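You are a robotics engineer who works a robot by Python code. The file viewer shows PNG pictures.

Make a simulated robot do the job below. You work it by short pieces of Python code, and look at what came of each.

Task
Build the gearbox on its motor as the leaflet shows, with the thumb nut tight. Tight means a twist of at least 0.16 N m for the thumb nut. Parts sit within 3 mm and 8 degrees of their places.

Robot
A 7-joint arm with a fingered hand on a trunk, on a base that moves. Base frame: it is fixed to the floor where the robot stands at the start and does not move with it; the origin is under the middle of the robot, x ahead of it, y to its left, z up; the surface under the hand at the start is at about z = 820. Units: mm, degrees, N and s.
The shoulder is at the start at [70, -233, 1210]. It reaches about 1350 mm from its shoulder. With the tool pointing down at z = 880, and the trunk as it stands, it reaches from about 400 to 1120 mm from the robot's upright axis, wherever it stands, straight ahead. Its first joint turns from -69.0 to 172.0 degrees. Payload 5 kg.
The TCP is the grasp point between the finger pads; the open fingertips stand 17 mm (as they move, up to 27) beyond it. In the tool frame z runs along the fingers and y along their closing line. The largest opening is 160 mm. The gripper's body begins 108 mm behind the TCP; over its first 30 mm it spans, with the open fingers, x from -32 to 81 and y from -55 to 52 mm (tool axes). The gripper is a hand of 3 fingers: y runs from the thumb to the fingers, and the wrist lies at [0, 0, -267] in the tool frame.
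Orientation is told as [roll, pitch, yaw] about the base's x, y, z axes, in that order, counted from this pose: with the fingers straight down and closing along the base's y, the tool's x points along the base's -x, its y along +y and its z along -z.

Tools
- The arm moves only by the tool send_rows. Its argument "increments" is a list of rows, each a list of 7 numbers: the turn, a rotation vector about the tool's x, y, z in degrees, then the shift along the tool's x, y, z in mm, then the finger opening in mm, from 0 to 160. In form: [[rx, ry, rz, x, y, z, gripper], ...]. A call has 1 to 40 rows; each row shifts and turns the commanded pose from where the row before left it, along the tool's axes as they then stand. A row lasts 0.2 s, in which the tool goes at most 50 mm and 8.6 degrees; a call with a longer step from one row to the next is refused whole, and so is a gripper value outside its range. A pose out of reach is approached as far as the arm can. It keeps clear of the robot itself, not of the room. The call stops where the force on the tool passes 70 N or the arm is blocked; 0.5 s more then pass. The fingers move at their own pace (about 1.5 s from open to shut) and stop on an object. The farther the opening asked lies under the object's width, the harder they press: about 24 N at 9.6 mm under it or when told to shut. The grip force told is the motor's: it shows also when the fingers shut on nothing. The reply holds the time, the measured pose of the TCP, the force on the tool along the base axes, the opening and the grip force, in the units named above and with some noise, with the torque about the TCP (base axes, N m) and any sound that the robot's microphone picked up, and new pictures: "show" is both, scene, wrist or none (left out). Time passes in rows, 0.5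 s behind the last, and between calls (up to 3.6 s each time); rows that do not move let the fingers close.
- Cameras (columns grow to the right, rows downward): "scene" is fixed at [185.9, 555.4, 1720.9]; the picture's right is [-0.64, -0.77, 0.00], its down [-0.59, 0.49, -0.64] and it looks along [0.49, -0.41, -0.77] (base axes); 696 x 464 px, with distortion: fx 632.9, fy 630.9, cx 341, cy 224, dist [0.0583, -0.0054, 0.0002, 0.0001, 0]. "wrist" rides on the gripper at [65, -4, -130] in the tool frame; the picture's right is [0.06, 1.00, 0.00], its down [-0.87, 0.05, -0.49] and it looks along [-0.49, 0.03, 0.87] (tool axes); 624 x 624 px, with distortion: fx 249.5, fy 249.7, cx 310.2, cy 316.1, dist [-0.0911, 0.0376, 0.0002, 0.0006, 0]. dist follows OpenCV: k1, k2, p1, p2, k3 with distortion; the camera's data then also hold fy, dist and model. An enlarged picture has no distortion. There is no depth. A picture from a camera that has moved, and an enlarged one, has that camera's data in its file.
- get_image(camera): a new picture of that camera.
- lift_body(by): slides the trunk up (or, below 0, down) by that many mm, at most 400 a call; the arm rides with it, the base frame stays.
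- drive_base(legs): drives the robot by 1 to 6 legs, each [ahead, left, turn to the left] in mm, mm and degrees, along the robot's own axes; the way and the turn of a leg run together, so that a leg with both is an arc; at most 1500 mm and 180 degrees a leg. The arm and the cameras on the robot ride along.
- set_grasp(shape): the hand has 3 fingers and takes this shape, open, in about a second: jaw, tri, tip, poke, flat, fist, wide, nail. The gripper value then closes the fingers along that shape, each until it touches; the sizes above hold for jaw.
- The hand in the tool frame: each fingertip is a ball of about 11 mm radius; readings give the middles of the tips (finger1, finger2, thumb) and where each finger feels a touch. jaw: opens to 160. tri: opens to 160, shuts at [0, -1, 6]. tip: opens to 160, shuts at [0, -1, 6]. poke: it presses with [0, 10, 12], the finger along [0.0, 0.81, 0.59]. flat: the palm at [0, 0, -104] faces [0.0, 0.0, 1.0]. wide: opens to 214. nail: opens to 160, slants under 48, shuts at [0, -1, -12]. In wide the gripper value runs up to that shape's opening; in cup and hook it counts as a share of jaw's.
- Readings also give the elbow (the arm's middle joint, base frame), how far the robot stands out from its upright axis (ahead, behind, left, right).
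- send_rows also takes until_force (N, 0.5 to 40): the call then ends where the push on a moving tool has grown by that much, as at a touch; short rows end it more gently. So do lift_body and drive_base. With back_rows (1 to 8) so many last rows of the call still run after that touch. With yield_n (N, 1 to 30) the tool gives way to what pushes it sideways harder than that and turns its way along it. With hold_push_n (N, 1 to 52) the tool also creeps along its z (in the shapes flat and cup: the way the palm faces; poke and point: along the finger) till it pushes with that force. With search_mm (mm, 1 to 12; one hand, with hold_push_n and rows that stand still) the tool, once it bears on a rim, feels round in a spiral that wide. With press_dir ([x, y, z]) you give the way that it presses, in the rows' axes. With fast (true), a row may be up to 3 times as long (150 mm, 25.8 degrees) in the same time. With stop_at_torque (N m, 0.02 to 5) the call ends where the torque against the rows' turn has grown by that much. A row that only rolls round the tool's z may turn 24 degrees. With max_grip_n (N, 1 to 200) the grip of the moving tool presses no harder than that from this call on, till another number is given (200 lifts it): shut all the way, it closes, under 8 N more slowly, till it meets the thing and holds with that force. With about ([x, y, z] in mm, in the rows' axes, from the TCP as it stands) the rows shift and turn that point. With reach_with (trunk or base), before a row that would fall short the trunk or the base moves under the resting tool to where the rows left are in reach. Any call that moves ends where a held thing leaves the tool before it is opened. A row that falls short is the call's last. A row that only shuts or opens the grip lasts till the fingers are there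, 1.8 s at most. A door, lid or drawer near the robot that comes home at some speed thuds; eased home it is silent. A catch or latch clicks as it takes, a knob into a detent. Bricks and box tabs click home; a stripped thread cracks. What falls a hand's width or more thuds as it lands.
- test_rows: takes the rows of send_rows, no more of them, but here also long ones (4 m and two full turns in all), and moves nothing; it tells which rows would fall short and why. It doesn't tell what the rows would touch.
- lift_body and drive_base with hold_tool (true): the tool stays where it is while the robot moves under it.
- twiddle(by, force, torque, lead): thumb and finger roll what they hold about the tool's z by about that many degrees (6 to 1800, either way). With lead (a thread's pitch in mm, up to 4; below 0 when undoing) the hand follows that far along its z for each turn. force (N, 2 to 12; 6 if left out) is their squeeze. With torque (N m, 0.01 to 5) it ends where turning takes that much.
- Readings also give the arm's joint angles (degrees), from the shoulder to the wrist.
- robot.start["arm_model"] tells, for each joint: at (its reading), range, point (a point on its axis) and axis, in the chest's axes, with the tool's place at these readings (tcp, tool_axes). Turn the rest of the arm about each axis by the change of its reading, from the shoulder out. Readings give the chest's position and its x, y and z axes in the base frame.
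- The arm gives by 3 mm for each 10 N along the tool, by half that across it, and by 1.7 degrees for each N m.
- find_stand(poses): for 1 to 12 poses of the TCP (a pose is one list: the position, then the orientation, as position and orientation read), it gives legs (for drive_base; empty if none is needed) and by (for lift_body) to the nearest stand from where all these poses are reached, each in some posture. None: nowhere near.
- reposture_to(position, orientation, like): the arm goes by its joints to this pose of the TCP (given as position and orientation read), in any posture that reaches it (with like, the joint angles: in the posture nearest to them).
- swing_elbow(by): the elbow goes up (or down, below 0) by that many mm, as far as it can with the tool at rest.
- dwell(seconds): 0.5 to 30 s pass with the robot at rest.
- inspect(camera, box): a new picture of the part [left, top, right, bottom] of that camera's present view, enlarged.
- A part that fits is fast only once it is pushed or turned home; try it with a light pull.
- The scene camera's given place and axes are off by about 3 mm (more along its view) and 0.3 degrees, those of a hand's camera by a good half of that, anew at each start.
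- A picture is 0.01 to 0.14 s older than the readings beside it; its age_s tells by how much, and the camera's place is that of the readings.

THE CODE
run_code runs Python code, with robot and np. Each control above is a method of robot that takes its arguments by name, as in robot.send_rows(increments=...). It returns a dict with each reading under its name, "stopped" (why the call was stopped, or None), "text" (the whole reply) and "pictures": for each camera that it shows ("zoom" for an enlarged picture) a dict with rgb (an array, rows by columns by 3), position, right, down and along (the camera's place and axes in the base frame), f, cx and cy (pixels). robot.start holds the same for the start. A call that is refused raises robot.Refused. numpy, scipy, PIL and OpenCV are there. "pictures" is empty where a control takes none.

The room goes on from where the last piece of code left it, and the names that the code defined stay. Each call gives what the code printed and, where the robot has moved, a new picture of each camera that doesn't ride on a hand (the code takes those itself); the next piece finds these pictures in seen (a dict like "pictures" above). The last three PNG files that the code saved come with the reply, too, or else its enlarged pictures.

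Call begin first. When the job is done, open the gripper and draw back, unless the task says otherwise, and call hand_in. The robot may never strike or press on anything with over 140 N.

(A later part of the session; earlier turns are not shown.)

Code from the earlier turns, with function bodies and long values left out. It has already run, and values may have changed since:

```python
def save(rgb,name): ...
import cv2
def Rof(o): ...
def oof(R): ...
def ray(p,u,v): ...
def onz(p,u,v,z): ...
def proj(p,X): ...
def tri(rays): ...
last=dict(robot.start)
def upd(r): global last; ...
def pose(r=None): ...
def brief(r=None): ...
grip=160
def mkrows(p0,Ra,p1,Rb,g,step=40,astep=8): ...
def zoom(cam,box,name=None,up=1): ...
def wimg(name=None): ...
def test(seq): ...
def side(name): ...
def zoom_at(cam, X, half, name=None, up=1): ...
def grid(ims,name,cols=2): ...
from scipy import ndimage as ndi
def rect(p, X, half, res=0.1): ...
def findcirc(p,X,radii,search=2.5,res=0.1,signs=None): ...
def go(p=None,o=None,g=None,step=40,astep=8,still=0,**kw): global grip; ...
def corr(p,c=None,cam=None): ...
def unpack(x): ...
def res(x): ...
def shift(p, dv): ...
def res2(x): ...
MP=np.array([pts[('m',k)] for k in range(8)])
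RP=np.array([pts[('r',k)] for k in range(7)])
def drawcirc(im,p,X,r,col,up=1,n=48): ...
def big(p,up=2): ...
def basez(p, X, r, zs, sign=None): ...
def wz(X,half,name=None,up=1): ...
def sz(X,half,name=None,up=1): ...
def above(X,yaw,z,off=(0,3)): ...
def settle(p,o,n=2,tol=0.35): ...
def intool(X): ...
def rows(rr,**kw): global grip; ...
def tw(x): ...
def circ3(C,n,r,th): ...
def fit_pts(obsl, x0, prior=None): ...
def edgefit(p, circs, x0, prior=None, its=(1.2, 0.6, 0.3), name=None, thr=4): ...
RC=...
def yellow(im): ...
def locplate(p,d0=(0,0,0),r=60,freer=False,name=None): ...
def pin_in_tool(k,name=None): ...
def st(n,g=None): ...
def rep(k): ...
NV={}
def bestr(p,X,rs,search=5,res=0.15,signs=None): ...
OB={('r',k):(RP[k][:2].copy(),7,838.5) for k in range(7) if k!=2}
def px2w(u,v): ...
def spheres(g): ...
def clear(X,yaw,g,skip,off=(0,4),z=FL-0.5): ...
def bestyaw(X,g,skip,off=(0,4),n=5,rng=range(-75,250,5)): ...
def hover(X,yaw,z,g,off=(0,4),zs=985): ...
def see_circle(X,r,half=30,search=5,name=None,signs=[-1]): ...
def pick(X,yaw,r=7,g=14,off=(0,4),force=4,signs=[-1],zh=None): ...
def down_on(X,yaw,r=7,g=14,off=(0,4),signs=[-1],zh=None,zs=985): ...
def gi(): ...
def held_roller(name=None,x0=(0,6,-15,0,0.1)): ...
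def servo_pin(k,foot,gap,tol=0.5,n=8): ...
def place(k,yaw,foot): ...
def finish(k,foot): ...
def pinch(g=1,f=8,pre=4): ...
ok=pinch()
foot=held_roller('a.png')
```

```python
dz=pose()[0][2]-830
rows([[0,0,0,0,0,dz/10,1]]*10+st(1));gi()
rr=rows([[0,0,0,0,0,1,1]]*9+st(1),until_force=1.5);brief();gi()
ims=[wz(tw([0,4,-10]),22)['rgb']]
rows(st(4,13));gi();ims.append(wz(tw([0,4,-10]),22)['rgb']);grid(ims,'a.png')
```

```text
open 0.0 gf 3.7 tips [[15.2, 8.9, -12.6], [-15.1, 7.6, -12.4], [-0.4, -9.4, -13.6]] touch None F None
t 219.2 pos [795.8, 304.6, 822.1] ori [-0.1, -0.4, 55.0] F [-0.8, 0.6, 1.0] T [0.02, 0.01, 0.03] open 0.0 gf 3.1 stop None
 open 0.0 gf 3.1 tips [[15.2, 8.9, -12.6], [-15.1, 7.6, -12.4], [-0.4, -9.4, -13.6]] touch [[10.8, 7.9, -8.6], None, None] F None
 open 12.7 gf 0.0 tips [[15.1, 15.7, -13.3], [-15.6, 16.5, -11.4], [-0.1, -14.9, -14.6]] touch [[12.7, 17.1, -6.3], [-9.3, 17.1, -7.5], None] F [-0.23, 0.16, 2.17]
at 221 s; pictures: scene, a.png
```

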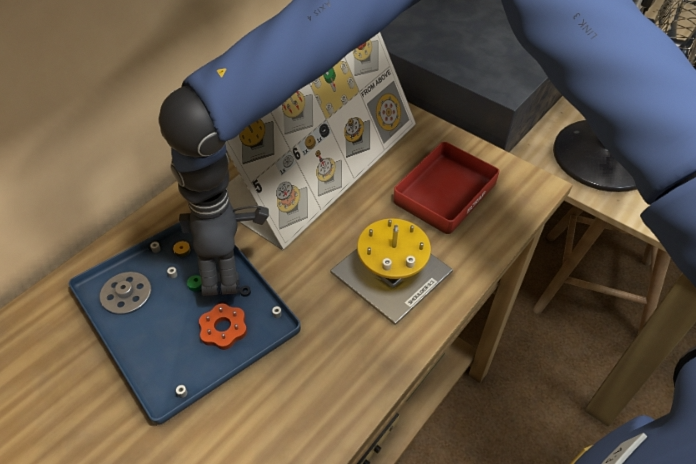

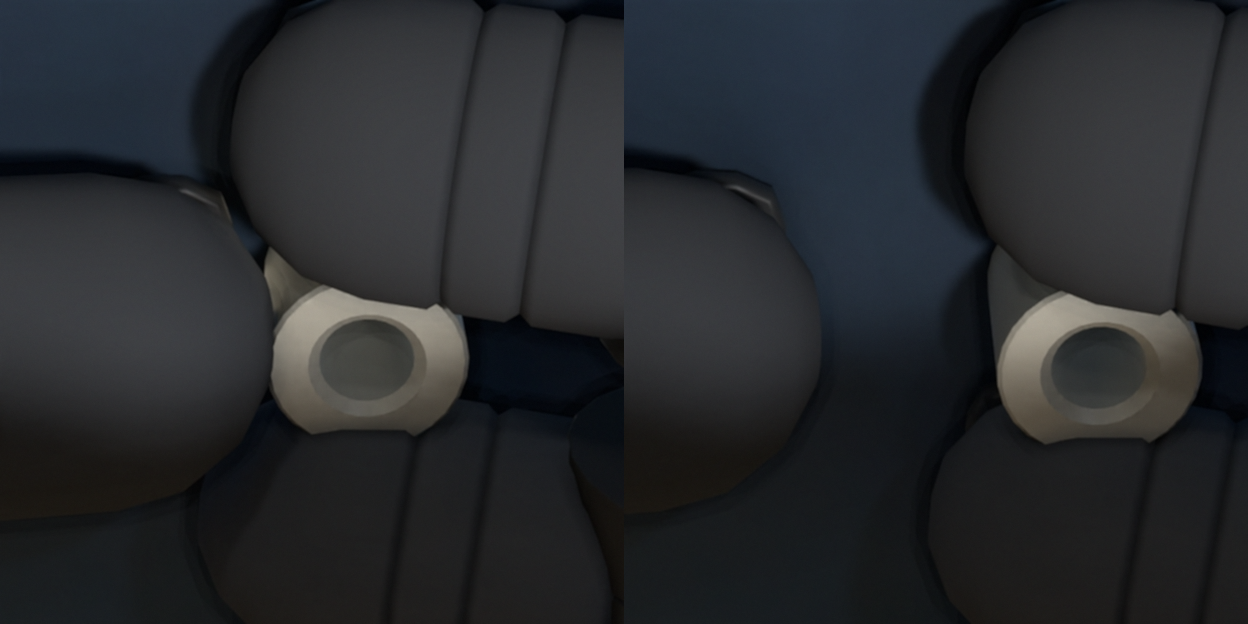

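```python
rows([[0,0,0,0,0,-3,13]]*4+st(1));gi();ims=[wz(tw([0,8,-10]),22)['rgb']]
rows(st(5,2));gi();ims.append(wz(tw([0,8,-10]),22)['rgb'])
rows([[0,0,0,0,0,-15,2],[0,0,0,0,0,15,2]]*2+[[0,0,0,0,0,-15,2]]+st(8));gi();ims.append(wz(tw([0,8,-10]),22)['rgb'])
grid(ims,'b.png',3)
foot=held_roller('a.png',x0=(0,9,-15,0,0.03))
```

```text
open 13.3 gf 0.0 tips [[15.1, 16.9, -12.2], [-15.8, 17.4, -12.5], [0.2, -18.9, -12.9]] touch [[7.1, 17.2, -11.2], [-7.4, 17.6, -12.7], None] F None
 open 0.0 gf 7.8 tips [[15.6, 5.3, -13.0], [-15.0, 4.6, -12.4], [0.2, -6.6, -15.0]] touch None F [0.01, 0.16, 0.11]
 open 0.0 gf 7.7 tips [[15.6, 5.3, -13.0], [-15.0, 4.6, -12.4], [0.2, -6.6, -15.0]] touch None F [-0.16, 0.15, 0.15]
 held [ -1.91  10.96 -14.85  -0.24   0.01] 0.053 foot [-0.91 10.75 -0.85]
at 227 s; pictures: scene, b.png, a.png
```

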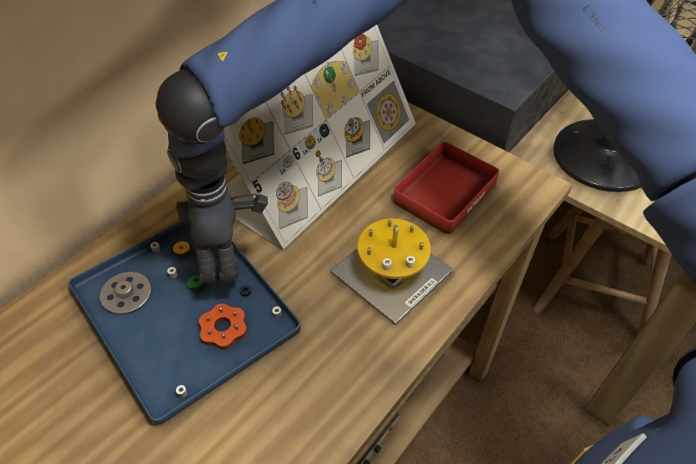

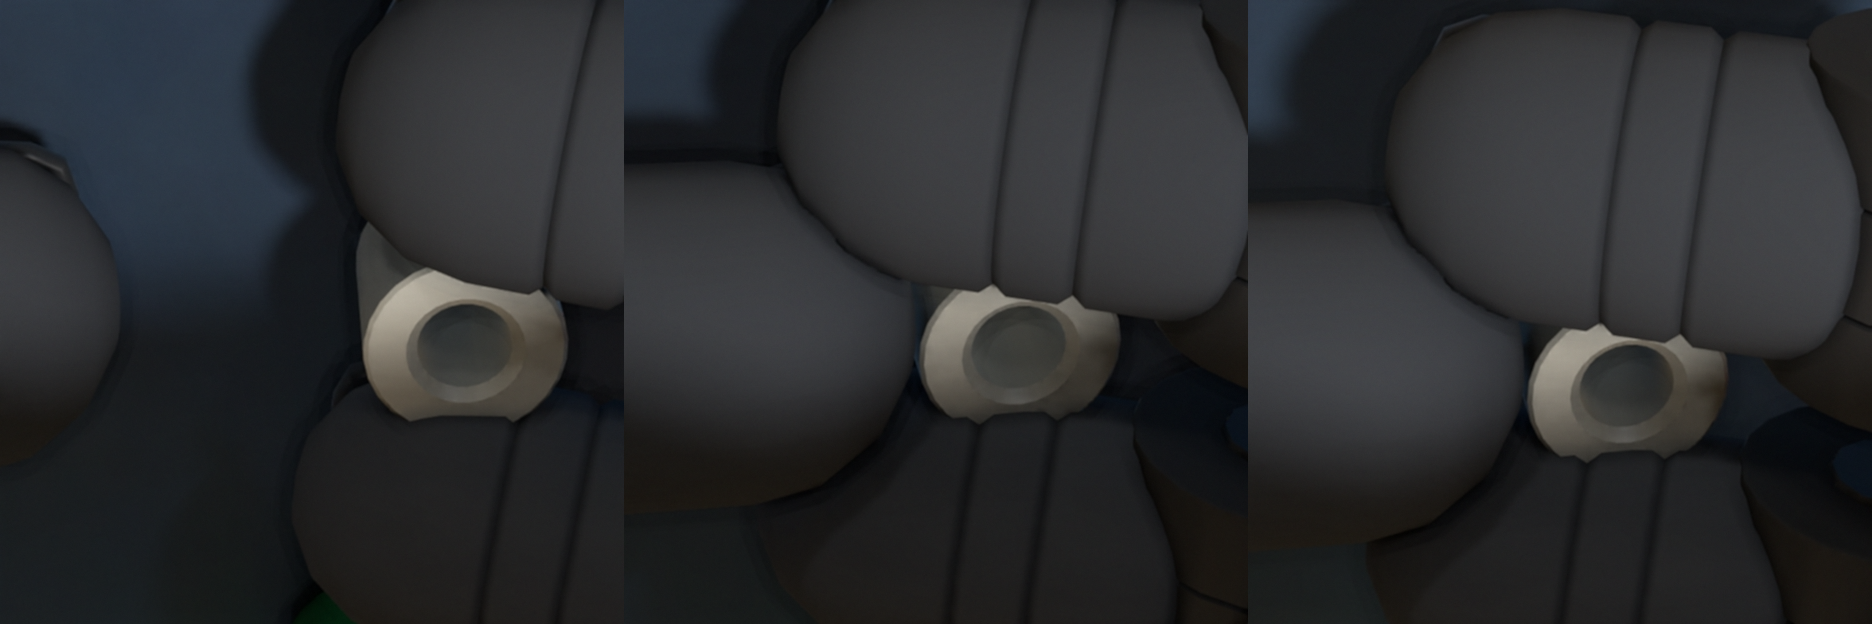

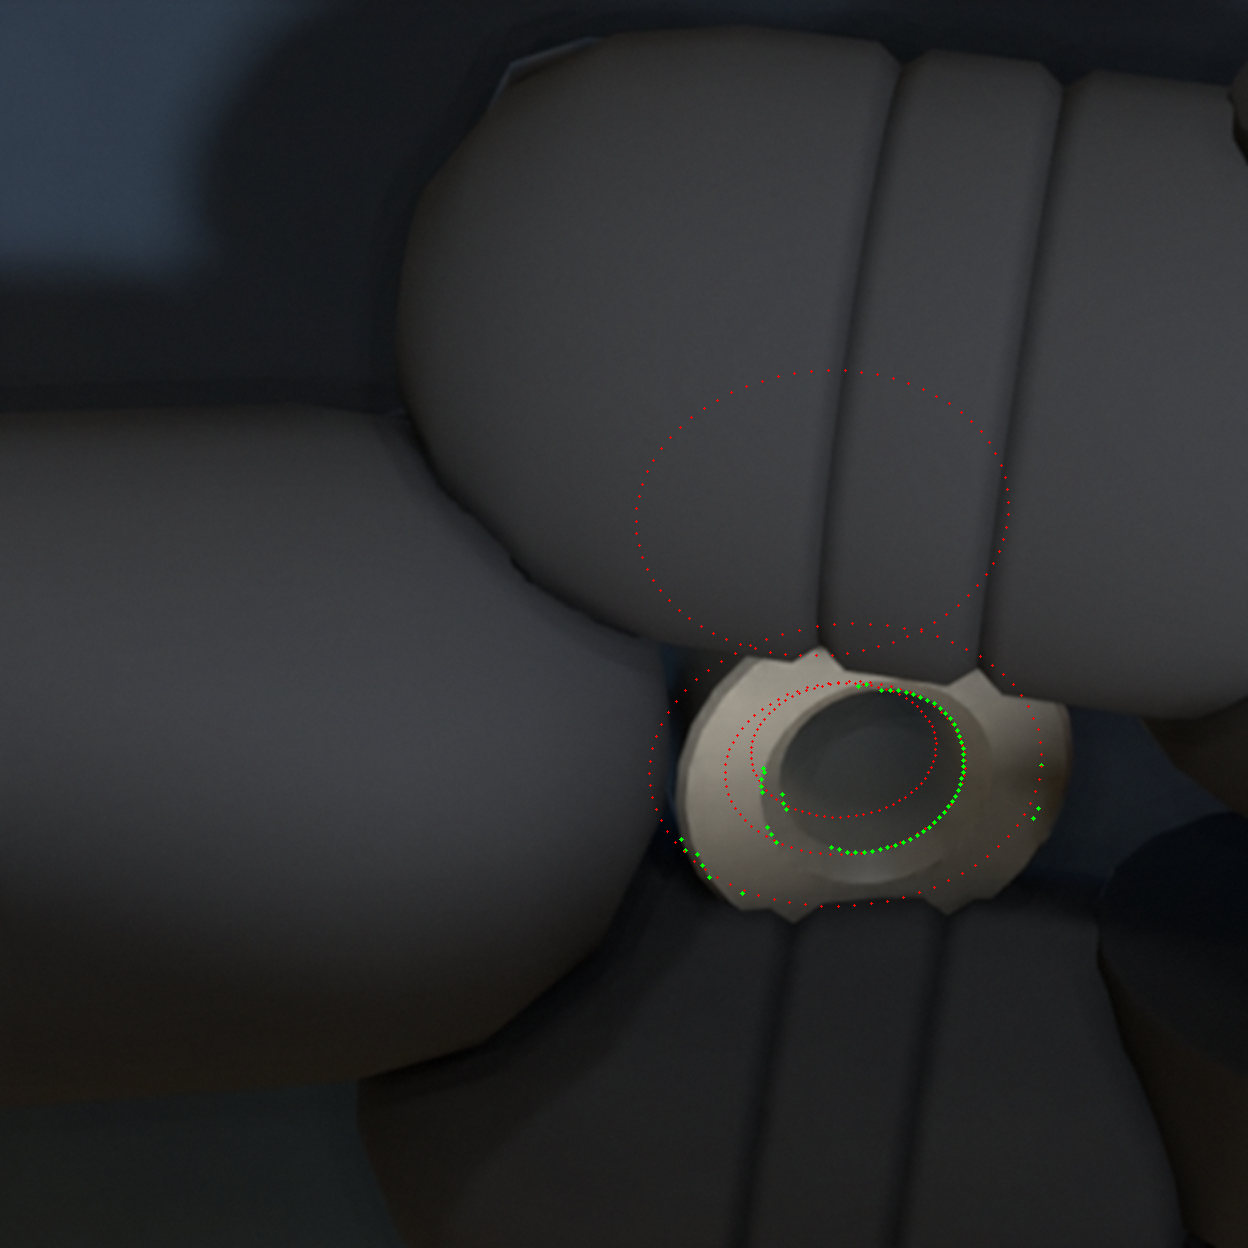

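```python
RC2=[(6.85,0,-1,60,130),(6.85,0,-1,225,305),(4.2,0,1,0,360),(3.25,0.95,1,60,300)]
def held2(x0,name=None,zs=.5):
    p=wz(tw([0,x0[1],-10]),20)
    x,e=edgefit(p,RC2,x0,prior=lambda x:np.array([(x[2]+14.5)/zs,x[3]/.03]),name=name,its=(.6,.4,.25),thr=2.5)
    foot=x[:3]-14*np.array([x[3]*.3,x[4],-1]);print(' held',x,round(e,3),'foot',foot);return x,foot
x,foot=held2([-2.3,12.4,-14.5,0,0.03],'a.png')
dz=pose()[0][2]-829
rows([[0,0,0,0,0,dz/5,2]]*5+st(1));rr=rows([[0,0,0,0,0,1,2]]*9+st(1),until_force=1.5);brief();gi()
rows([[0,0,0,0,0,-3,2]]*6+st(2));gi()
x,foot=held2(x,'b.png')
```

```text
held [ -2.78  12.25 -14.62  -0.03   0.13] 0.054 foot [-2.64 10.47 -0.62]
t 231.0 pos [798.3, 304.3, 821.6] ori [-0.1, -0.4, 55.0] F [-0.4, -0.5, -0.4] T [-0.05, 0.04, 0.03] open 0.0 gf 7.9 stop stopped in row 9: the force on the tool changed by as much as was asked; the commanded pose now lies on the row's line, as far along as the tool got
 open 0.0 gf 7.9 tips [[15.6, 5.3, -13.0], [-15.0, 4.6, -12.4], [0.2, -6.6, -15.0]] touch None F None
 open 0.0 gf 8.4 tips [[15.6, 5.3, -13.0], [-15.0, 4.6, -12.4], [0.2, -6.6, -15.0]] touch None F [0.35, 0.15, 0.3]
 held [ -2.69  11.21 -14.59  -0.25  -0.09] 0.07 foot [-1.64 12.5  -0.59]
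at 233 s; pictures: scene, a.png, b.png
```

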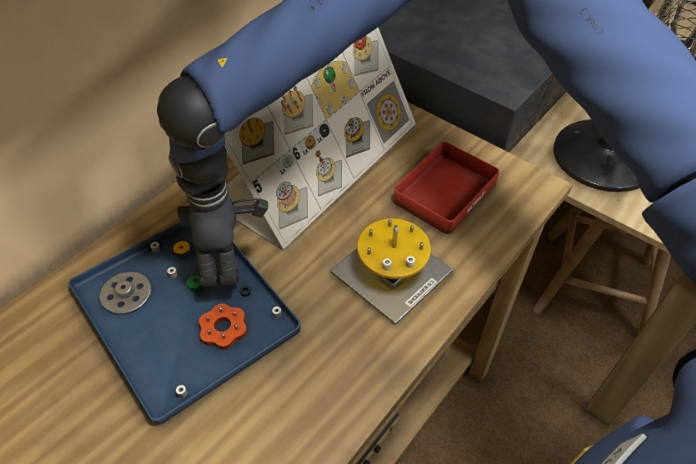

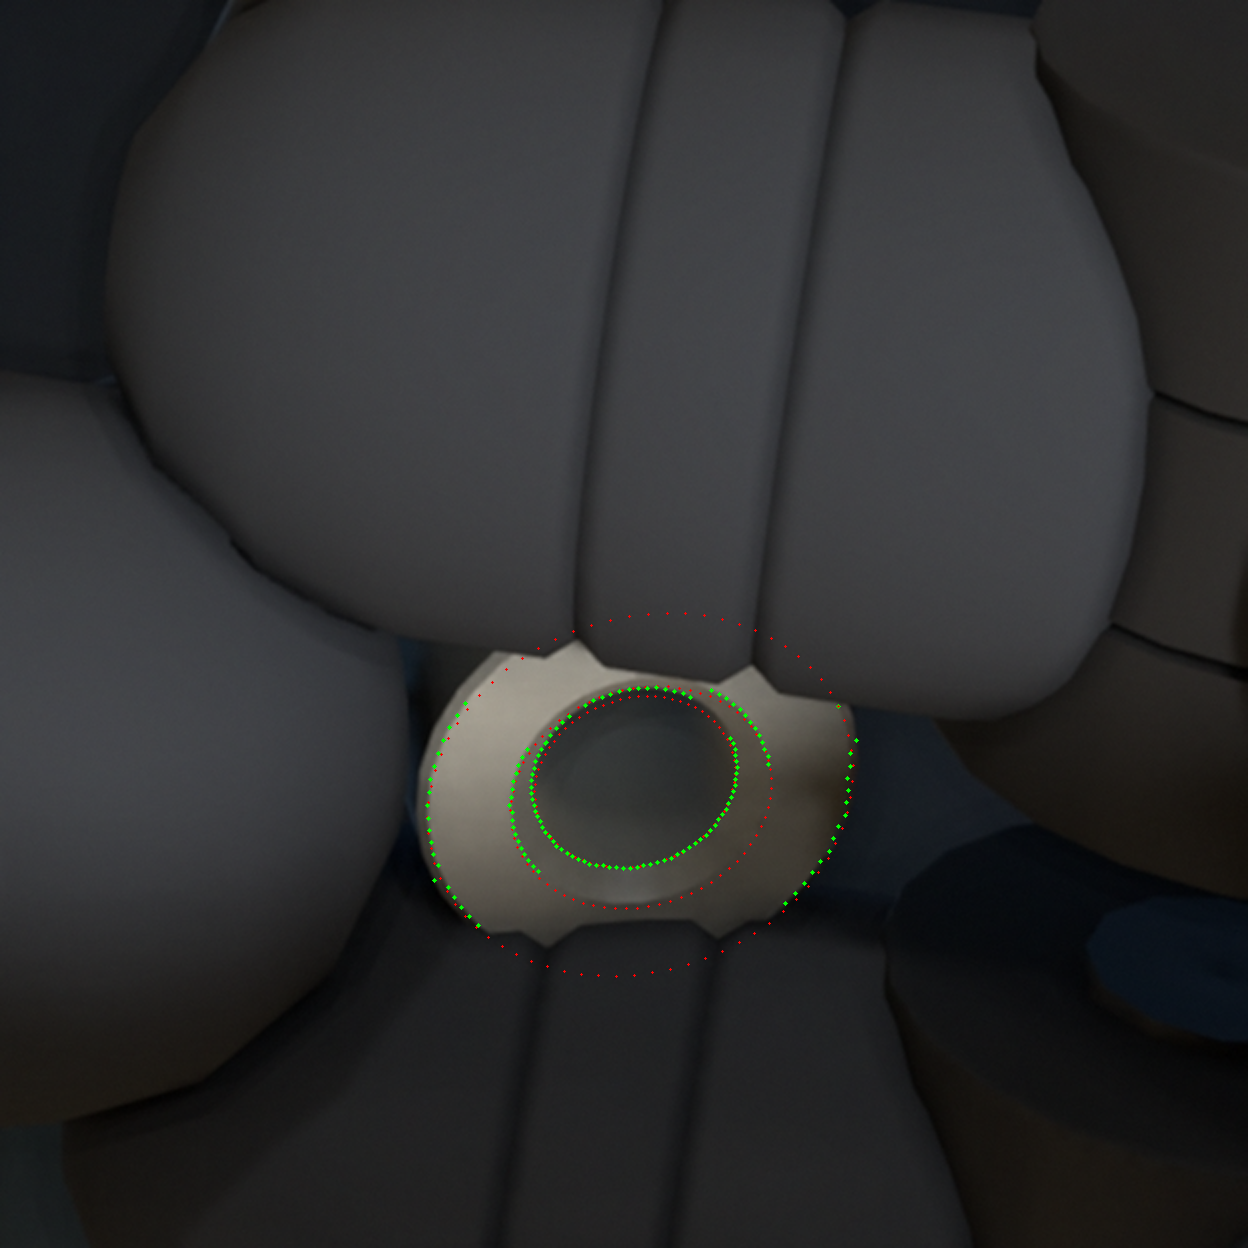

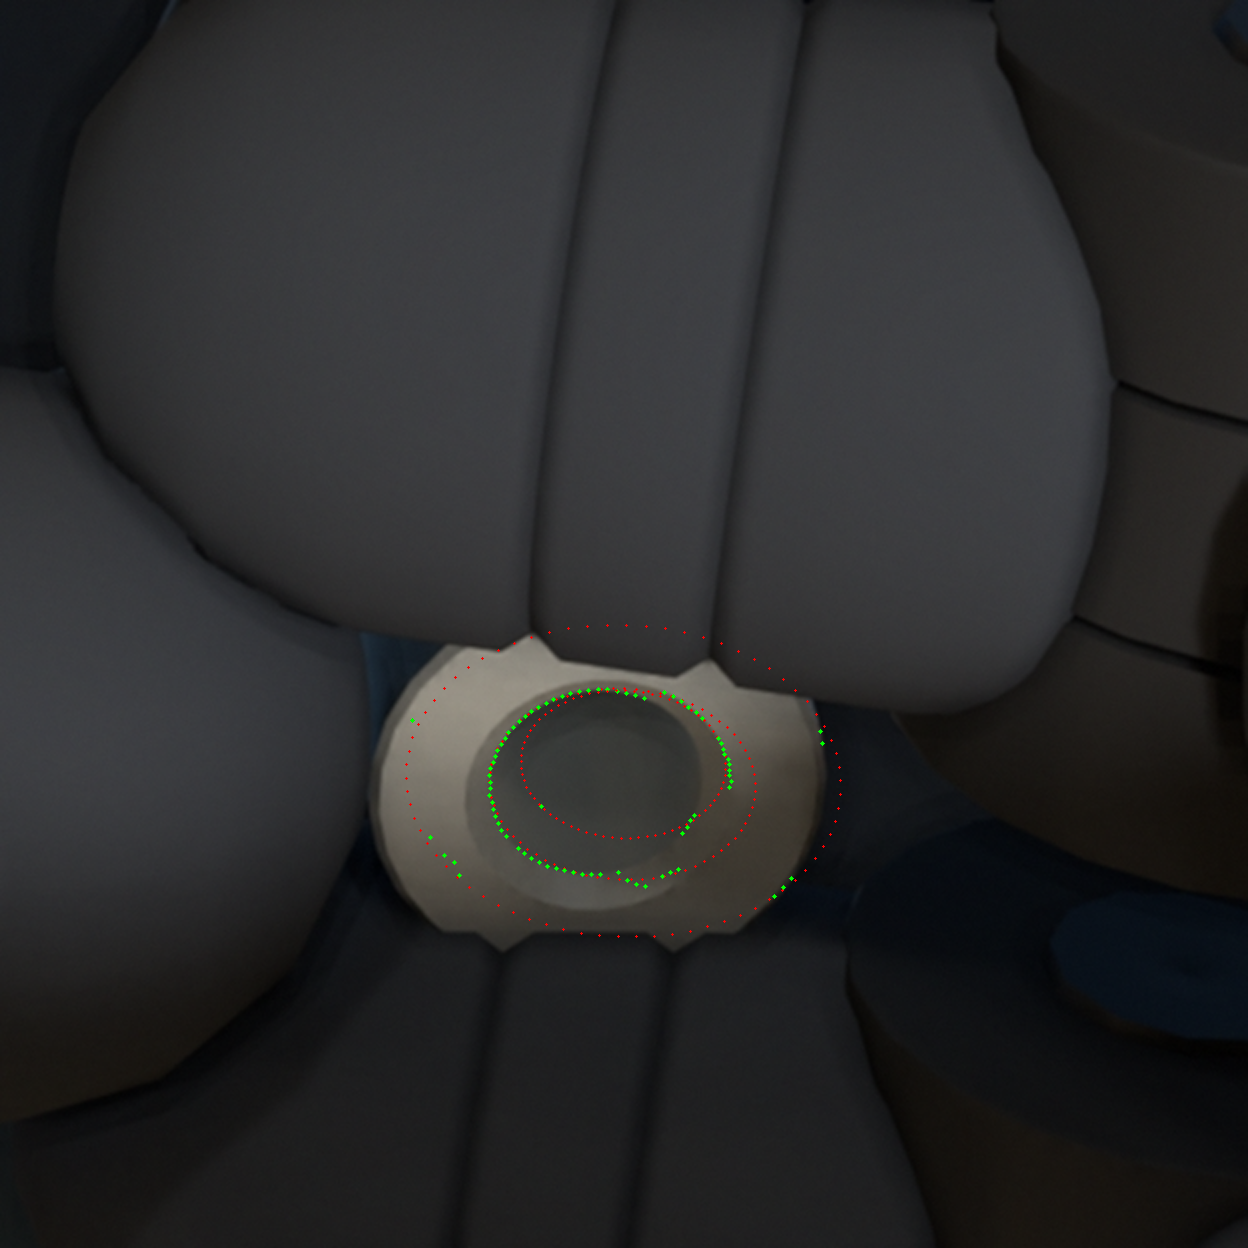

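```python
p=NV['r1a'];Xc,_=findcirc(p,RP[1]*[1,1,0]+[0,0,838.3],[7],search=3,res=.05,signs=[-1])
im=rect(p,Xc,9,.05).astype(float).mean(2);n=im.shape[0]//2;th=np.radians(np.arange(0,360,3));rs=np.arange(2,8.5,.05)
pr=np.array([ndi.map_coordinates(im,[n+r/.05*np.sin(th),n+r/.05*np.cos(th)],order=1).mean() for r in rs]);g=np.gradient(pr)
print([(round(r,2),round(v,1)) for r,v,a,b in zip(rs[1:-1],g[1:-1],g[:-2],g[2:]) if abs(v)>abs(a) and abs(v)>abs(b) and abs(v)>.5])
p=wz(tw([0,10,-10]),20);P,R=p['tool'];ims=[]
for z in(-14,-16,-18,-20):
    Xc,sc=findcirc(p,P+R@np.array([0,10,z]),[3.25,4.2,6.9],search=4,res=.1,signs=[1,1,-1]);print(z,R.T@(Xc-P),sc)
    im=rect(p,Xc,10,.05).copy()
    for r in(3.3,4.2,7): cv2.circle(im,(200,200),int(r/.05),(255,0,0),1)
    ims.append(im)
grid(ims,'a.png',4)
```

```text
[(np.float64(3.25), np.float64(16.0)), (np.float64(4.05), np.float64(5.4)), (np.float64(7.05), np.float64(-16.7))]
-14 [ -3.01  10.4  -13.97] 2.576260672238681
-16 [ -1.83  10.18 -15.98] 2.6848921079136847
-18 [ -0.56   9.9  -17.99] 2.662122875649301
-20 [  0.57   9.6  -20.  ] 2.4888800472728216
at 233 s; pictures: a.png
```

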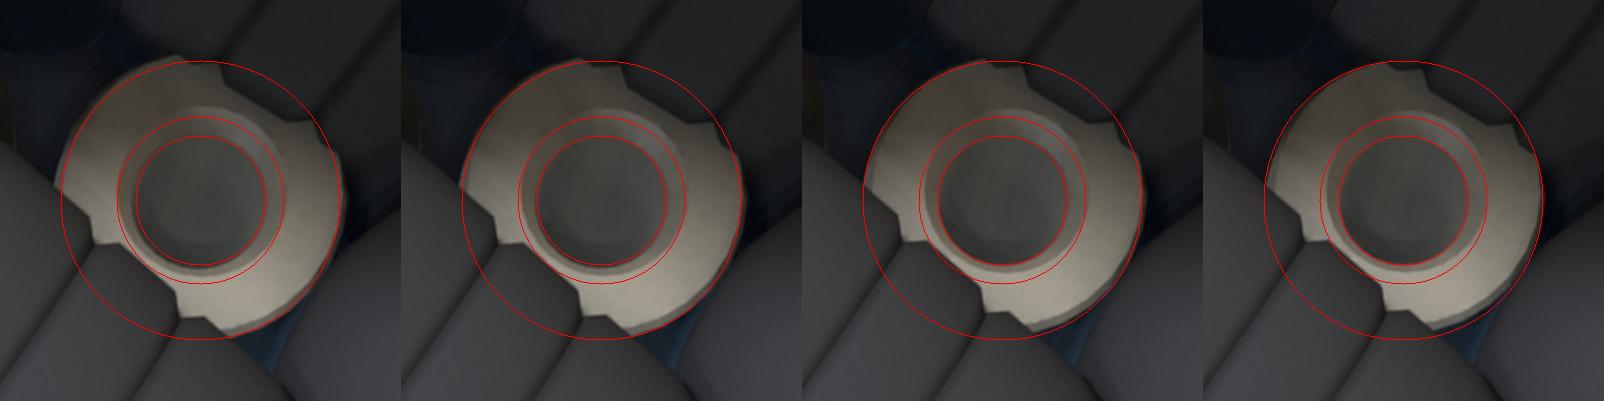

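```python
def servo_pin(k,foot,gap,tol=0.8,n=8):
    for i in range(n):
        t,d=pin_in_tool(k);e=t-foot;dz=e[2]-gap;print('  e',e,d[1:])
        if np.linalg.norm(e[:2])<tol and abs(dz)<1.6: return e
        if i==n-1: break
        gn=0.8 if np.abs(e[:2]).max()>3 else 0.45
        if abs(dz)<1.0: dz=0
        m=int(max(1,np.ceil(abs(dz)/3)))
        rr=rows([[0,0,0,e[0]*gn/m,e[1]*gn/m,dz*.8/m,grip]]*m+st(2),until_force=2.5)
        if rr['stopped']: print('  touch!',rr.get('touch'));return None
    return e
def place(k,yaw,foot):
    hover(MP[k],yaw,935,grip,foot[:2])
    e=servo_pin(k,foot,8,tol=2.)
    e=servo_pin(k,foot,2.5,n=12)
    if e is None or np.linalg.norm(e[:2])>1.3: return False
    n=int(round(e[2]+5))
    rr=rows([[0,0,0,0,0,1,grip]]*n+st(2),until_force=2.0);t,d=pin_in_tool(k);print('  in',t-foot,rr.get('mean force'),rr['stopped'],rr.get('touch'))
    wz(tw([0,foot[1],-10]),22,'a.png')
    return not rr['stopped']
foot=np.array([-1.3,10.,-3])
ok=place(6,106.1,foot);print(ok)
```

```text
e [-3.68  0.63 24.55] (112, 0.083)
  e [ 2.37 -1.1  13.58] (115, 0.083)
  e [-0.22 -0.06  8.83] (116, 0.085)
  e [-0.22 -0.05  8.82] (117, 0.078)
  e [1.02 0.22 2.36] (110, 0.087)
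  e [1.04 0.37 2.44] (109, 0.078)
  e [-0.23  0.54  1.6 ] (110, 0.085)
  in [ 0.82  0.45 -3.67] [-0.11, 0.41, 0.25] None None
True
at 246 s; pictures: scene, a.png
```

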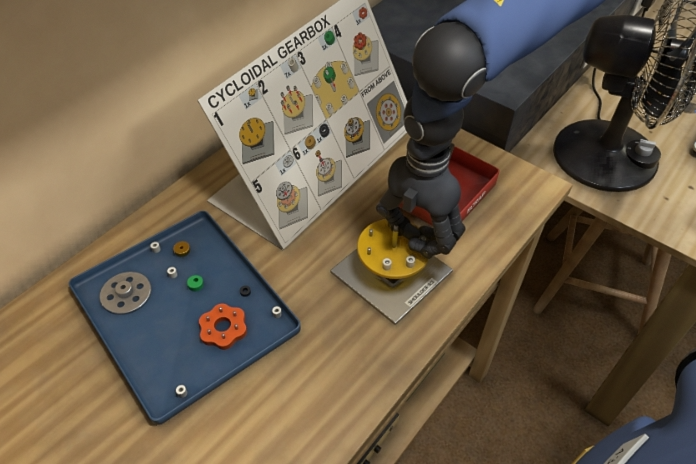

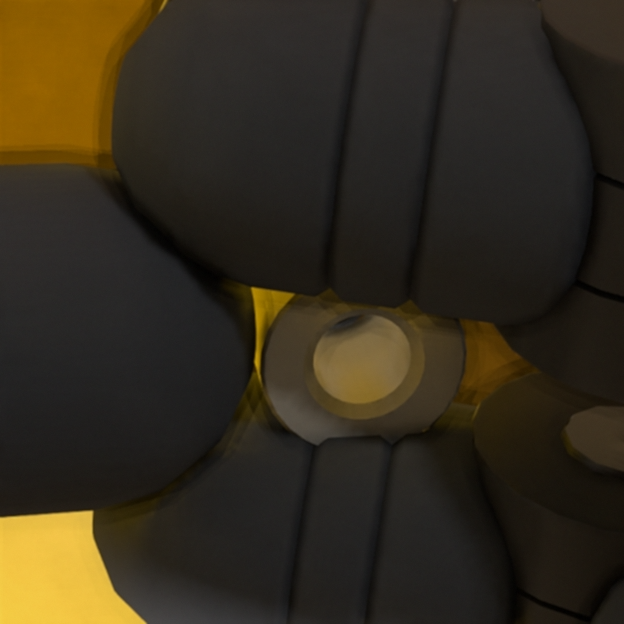

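```python
def finish(k,foot,g=14,deep=9.5):
    t,d=pin_in_tool(k);e=t-foot;n=int(max(0,round(e[2]+deep)))
    rr=rows([[0,0,0,0,0,1,grip]]*n+st(2),until_force=2.0);t,d=pin_in_tool(k);print('  in',t-foot,rr.get('mean force'),rr['stopped'])
    rows(st(5,g));gi();wz(tw([0,foot[1],-10]),22,'b.png')
    if last.get('touch') is not None: print('still touching');return
    rr=rows([[0,0,0,0,0,-5,g]]*4+[[0,0,0,0,0,-16,g]]*4+st(1));brief()
finish(6,foot,g=19)
```

```text
in [  1.02   0.28 -10.35] [0.04, 0.55, 0.54] None
 open 20.2 gf 0.1 tips [[14.8, 20.2, -11.9], [-14.2, 20.9, -11.4], [-0.3, -21.5, -12.3]] touch None F [0.07, 0.23, 0.16]
t 251.4 pos [596.0, 54.2, 982.3] ori [0.1, 0.1, 106.2] F [-1.0, -0.1, -0.3] T [-0.01, 0.01, -0.02] open 20.2 gf 0.0 stop None
at 251 s; pictures: scene, b.png
```

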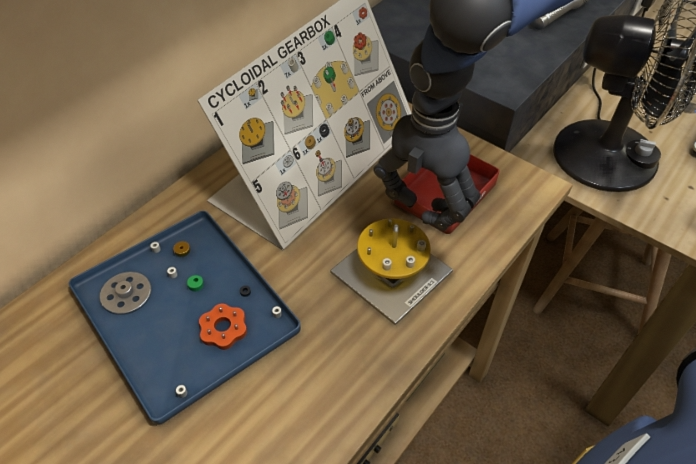

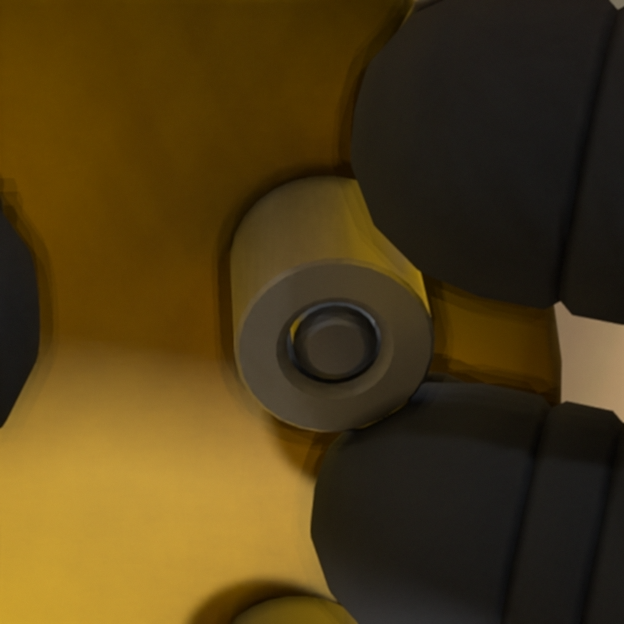

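```python
del OB[('r',4)]
print(5,bestyaw(RP[5],4,[('r',5)],off=(0,12.5),n=8))
for k in(0,1,6):
    for g in (4,12,20,28): print(k,g,bestyaw(RP[k],g,[('r',k)],off=(0,g/2+10.5),n=4))
```

```text
5 [(-15, 7.5, 'out'), (-10, 7.4, 'out'), (-20, 6.3, 'out'), (-5, 6.2, 'out'), (-25, 5.4, 'out'), (0, 5.3, 'out'), (225, 4.7, 'nut'), (5, 4.6, 'out')]
0 4 [(-20, -5.9, 'rim3'), (195, -5.9, 'rim3'), (-15, -6.2, 'rim3'), (190, -6.2, 'rim3')]
0 12 [(-75, -1.5, 'rim3'), (-70, -2.5, 'rim3'), (245, -2.8, 'rim3'), (-65, -3.8, 'rim3')]
0 20 [(-75, 3.7, 'rim3'), (-70, 2.5, 'rim3'), (245, 2.2, 'rim3'), (-65, 1.3, 'rim3')]
0 28 [(-75, 3.7, 'rim3'), (-70, 2.5, 'rim3'), (245, 2.2, 'rim3'), (-65, 1.3, 'rim3')]
1 4 [(-5, -4.3, 'rim2'), (0, -4.3, 'rim2'), (-10, -4.5, 'rim2'), (5, -4.5, 'rim2')]
1 12 [(0, 3.7, 'rim2'), (-5, 3.5, 'rim2'), (5, 2.4, 'rim2'), (-10, 2.2, 'rim2')]
1 20 [(0, 3.7, 'rim2'), (-5, 3.5, 'rim2'), (5, 2.4, 'rim2'), (-10, 2.2, 'rim2')]
1 28 [(0, 3.7, 'rim2'), (-5, 3.5, 'rim2'), (5, 2.4, 'rim2'), (-10, 2.2, 'rim2')]
6 4 [(160, -5.7, 'rim1'), (15, -5.8, 'rim1'), (10, -6.1, 'rim1'), (165, -6.1, 'rim1')]
6 12 [(80, -0.5, 'rim1'), (85, -0.8, 'nut'), (75, -1.1, 'rim1'), (90, -1.8, 'nut')]
6 20 [(70, 2.8, 'nut'), (65, 2.4, 'rim1'), (75, 1.6, 'nut'), (60, 1.2, 'rim1')]
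6 28 [(70, 2.8, 'nut'), (65, 2.4, 'rim1'), (75, 1.6, 'nut'), (60, 1.2, 'rim1')]
at 251 s; pictures: none, as the robot has not moved
```

```python
def centre_over(X,yaw,g,off,r=7,tol=0.6,zh=None,zs=985,n=8,signs=[-1]):
    hover(X,yaw,(zh or X[2]+16),g,off,zs)
    for i in range(n):
        Xc,sc=see_circle(X,r,half=max(30,r+15),signs=signs);t=intool(Xc);e=t[:2]-off;print(' seen',t,round(sc,1))
        if abs(e[0])<tol and abs(e[1])<1.2: break
        gn=0.8 if np.abs(e).max()>3 else 0.45
        rows([[0,0,0,e[0]*gn,e[1]*gn,0,g]]+st(2))
    return t
rows(st(2,19),max_grip_n=8)
t=centre_over(RP[5],-14,6,(-0.7,13.5));gi()
wz(RP[5],30,'a.png')
```

```text
seen [-4.48 15.16 16.07] 1.1
 seen [ 8.09 13.97 16.09] 1.3
 seen [-4.04 12.25 15.8 ] 2.8
 seen [-3.46 14.8  15.67] 1.2
 seen [-3.53 14.92 15.67] 1.1
 seen [-0.78 11.46 15.17] 1.3
 seen [-4.94 14.62 16.19] 1.1
 seen [ 7.22 12.16 15.87] 1.6
 open 6.0 gf 0.1 tips [[14.9, 14.6, -11.4], [-14.7, 13.6, -12.0], [0.8, -15.1, -12.8]] touch None F [-0.18, 0.06, -0.07]
at 265 s; pictures: scene, a.png
```

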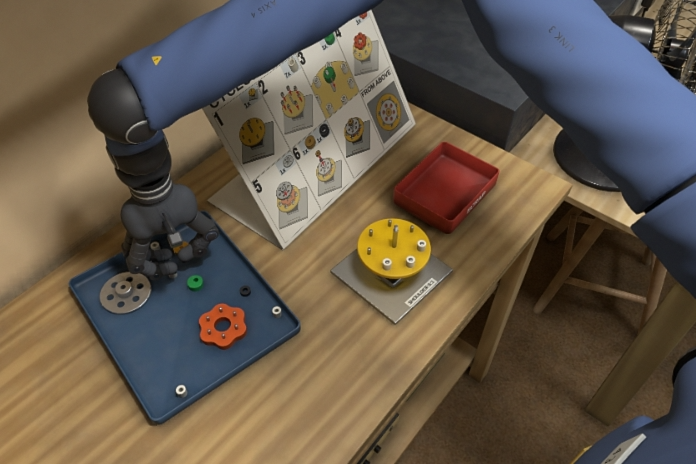

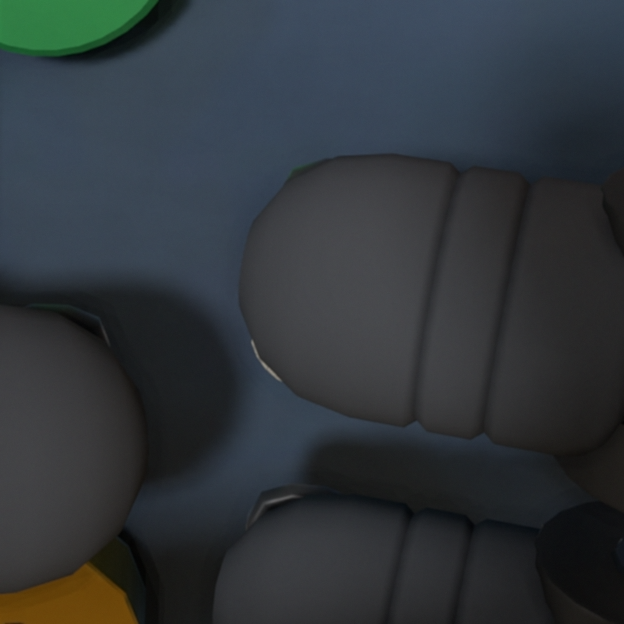

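```python
off=(-0.3,13.5);yaw=-14
go(above(RP[5],yaw,848,off),[0,0,yaw],step=5,still=2);brief();print(intool(RP[5]))
t=intool(RP[5]);e=t[:2]-off
rr=rows([[0,0,0,e[0]*.15,e[1]*.15,(t[2]+1)/3,6]]*3+st(2),until_force=2);brief();print(intool(RP[5]))
p=wz(RP[5],22,'a.png');Xc,sc=findcirc(p,RP[5],[7.0,4.1],search=3,res=.1,signs=[-1,1]);print(intool(Xc),sc)
im=rect(p,Xc,12,.05).copy()
for r in(4.1,7): cv2.circle(im,(240,240),int(r/.05),(255,0,0),1)
save(im,'b.png')
```

```text
t 265.5 pos [846.2, 361.2, 847.3] ori [-0.1, 0.0, -13.9] F [-1.2, -0.7, 0.0] T [0.0, 0.01, 0.01] open 6.0 gf 0.1 stop None
[-1.15 13.29  8.67]
t 266.7 pos [846.2, 361.4, 837.8] ori [-0.1, -0.1, -13.9] F [0.0, 0.3, 0.0] T [0.0, 0.0, 0.01] open 6.0 gf 0.1 stop None
[-1.2  13.08 -0.83]
[-1.35 13.32 -0.83] 2.002410833245247
at 267 s; pictures: scene, a.png, b.png
```

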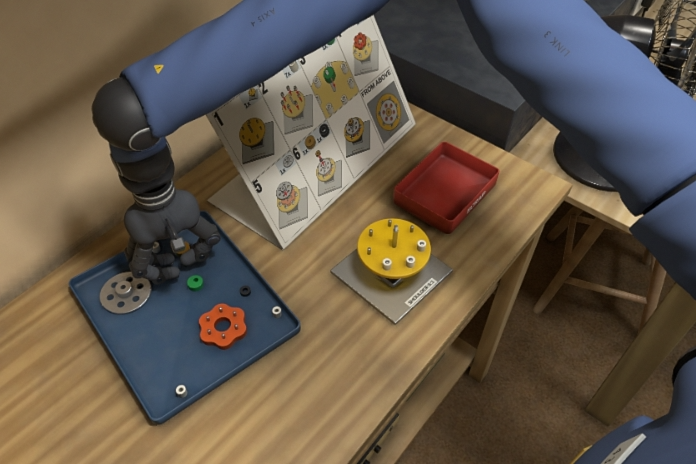

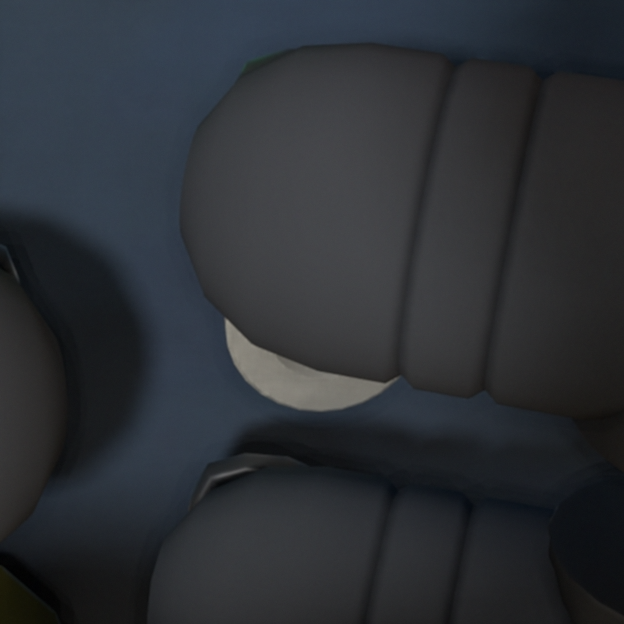

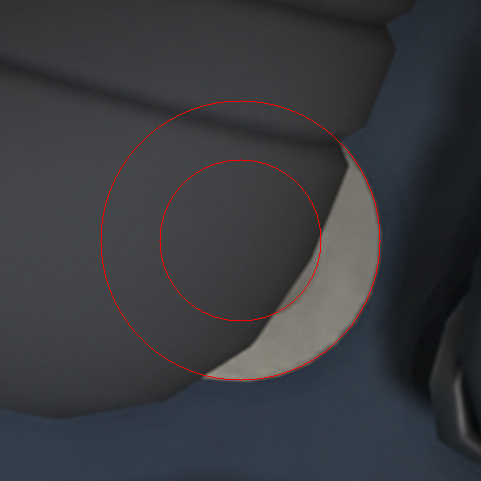

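```python
ims=[]
for n in (5,3,3,4):
    rr=rows([[0,0,0,0,0,1,6]]*n+st(2),until_force=5);brief();gi();ims.append(wz(tw([0,13,-10]),20)['rgb'])
    if rr['stopped']:break
grid(ims,'a.png',2)
```

```text
t 268.3 pos [846.0, 359.2, 833.0] ori [-0.1, -0.1, -13.9] F [0.3, -0.3, -1.3] T [0.0, -0.01, 0.01] open 6.0 gf 0.0 stop None
 open 6.0 gf 0.0 tips [[14.9, 14.6, -11.4], [-14.7, 13.6, -12.0], [0.8, -15.1, -12.8]] touch None F [0.22, -0.02, 0.4]
t 269.5 pos [846.2, 360.9, 831.1] ori [0.0, -0.1, -13.9] F [-0.1, 0.5, 3.8] T [0.04, -0.07, 0.01] open 5.7 gf 0.1 stop None
 open 5.7 gf 0.1 tips [[15.1, 12.8, -12.1], [-15.2, 13.3, -12.0], [0.8, -15.1, -12.8]] touch [[8.1, 14.1, -6.0], [-7.9, 15.0, -6.6], None] F [-0.82, 0.19, 3.19]
t 270.7 pos [847.4, 362.2, 832.3] ori [0.3, -0.1, -13.9] F [-0.3, 0.3, 3.3] T [0.09, 0.01, -0.03] open 5.3 gf 0.1 stop stopped in row 3: the force on the tool changed by as much as was asked; the commanded pose now lies on the row's line, as far along as the tool got
 open 5.3 gf 0.1 tips [[15.1, 12.8, -12.1], [-13.9, 12.9, -10.7], [0.8, -15.1, -12.8]] touch [[6.8, 14.1, -6.0], [-6.2, 15.9, -5.1], None] F None
at 271 s; pictures: scene, a.png
```

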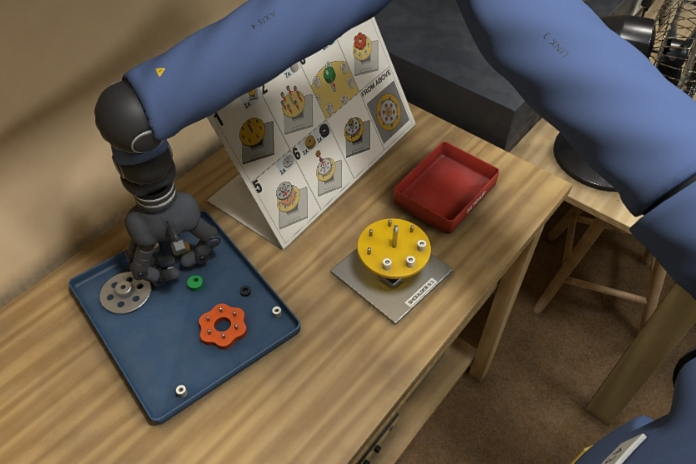

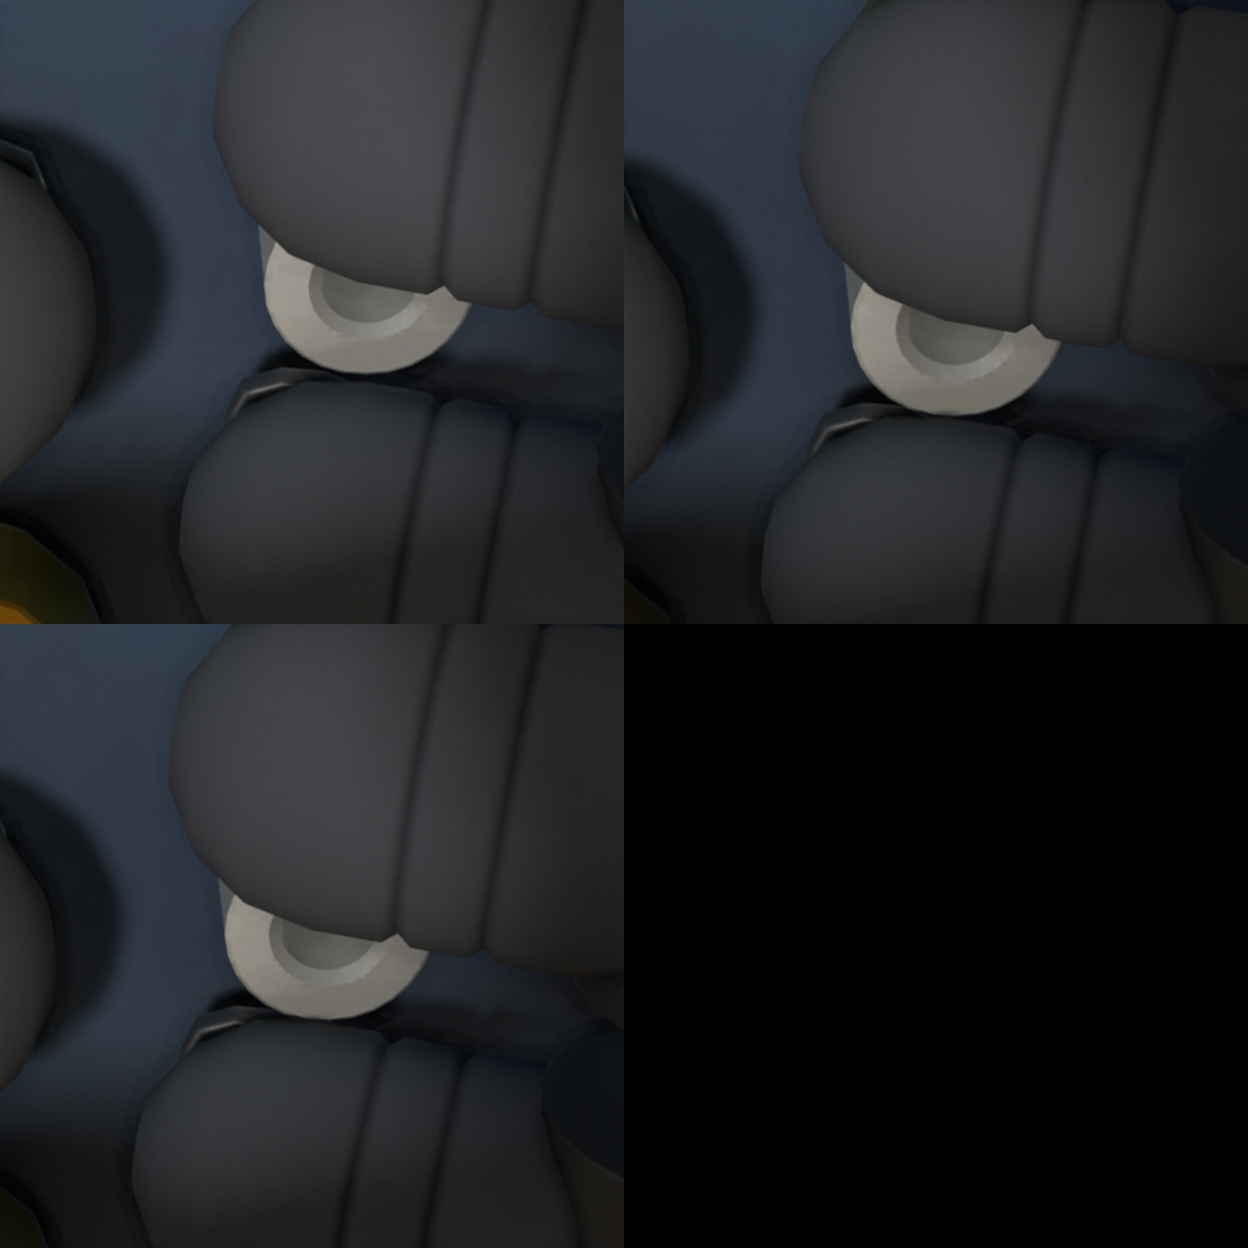

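```python
ims=[]
for n in (3,3,3,3):
    rr=rows([[0,0,0,0,0,1,6]]*n+st(2),until_force=12);brief();gi();ims.append(wz(tw([0,13,-10]),20)['rgb'])
    if rr['stopped'] or rr['mean force'][2]>16 or rr['position'][2]<824.5:break
grid(ims,'a.png',2)
```

```text
t 271.9 pos [846.3, 361.7, 831.3] ori [0.4, -0.2, -13.9] F [1.5, 0.1, 7.2] T [0.11, -0.05, 0.01] open 6.5 gf 0.1 stop None
 open 6.5 gf 0.1 tips [[15.1, 12.8, -12.1], [-15.2, 13.9, -12.6], [0.8, -15.1, -12.8]] touch [[6.9, 14.6, -7.8], [-7.0, 16.6, -7.4], None] F [0.75, 0.51, 6.87]
t 273.2 pos [846.6, 361.9, 831.0] ori [0.7, -0.1, -13.8] F [-0.7, 1.1, 13.5] T [0.18, -0.01, -0.02] open 5.9 gf 0.0 stop None
 open 5.9 gf 0.0 tips [[15.1, 12.8, -12.1], [-14.3, 12.3, -12.7], [0.8, -15.1, -12.8]] touch [[7.5, 14.2, -7.1], [-7.3, 15.2, -7.5], None] F [-0.23, 0.45, 12.65]
t 274.6 pos [846.5, 362.2, 830.8] ori [0.9, 0.0, -13.9] F [-0.2, -0.5, 19.3] T [0.28, -0.03, -0.02] open 5.9 gf 0.0 stop None
 open 5.9 gf 0.0 tips [[15.1, 12.8, -12.1], [-14.3, 12.3, -12.7], [0.8, -15.1, -12.8]] touch [[7.0, 13.8, -6.7], [-7.2, 16.6, -6.8], None] F [0.89, -0.34, 19.91]
at 275 s; pictures: scene, a.png
```

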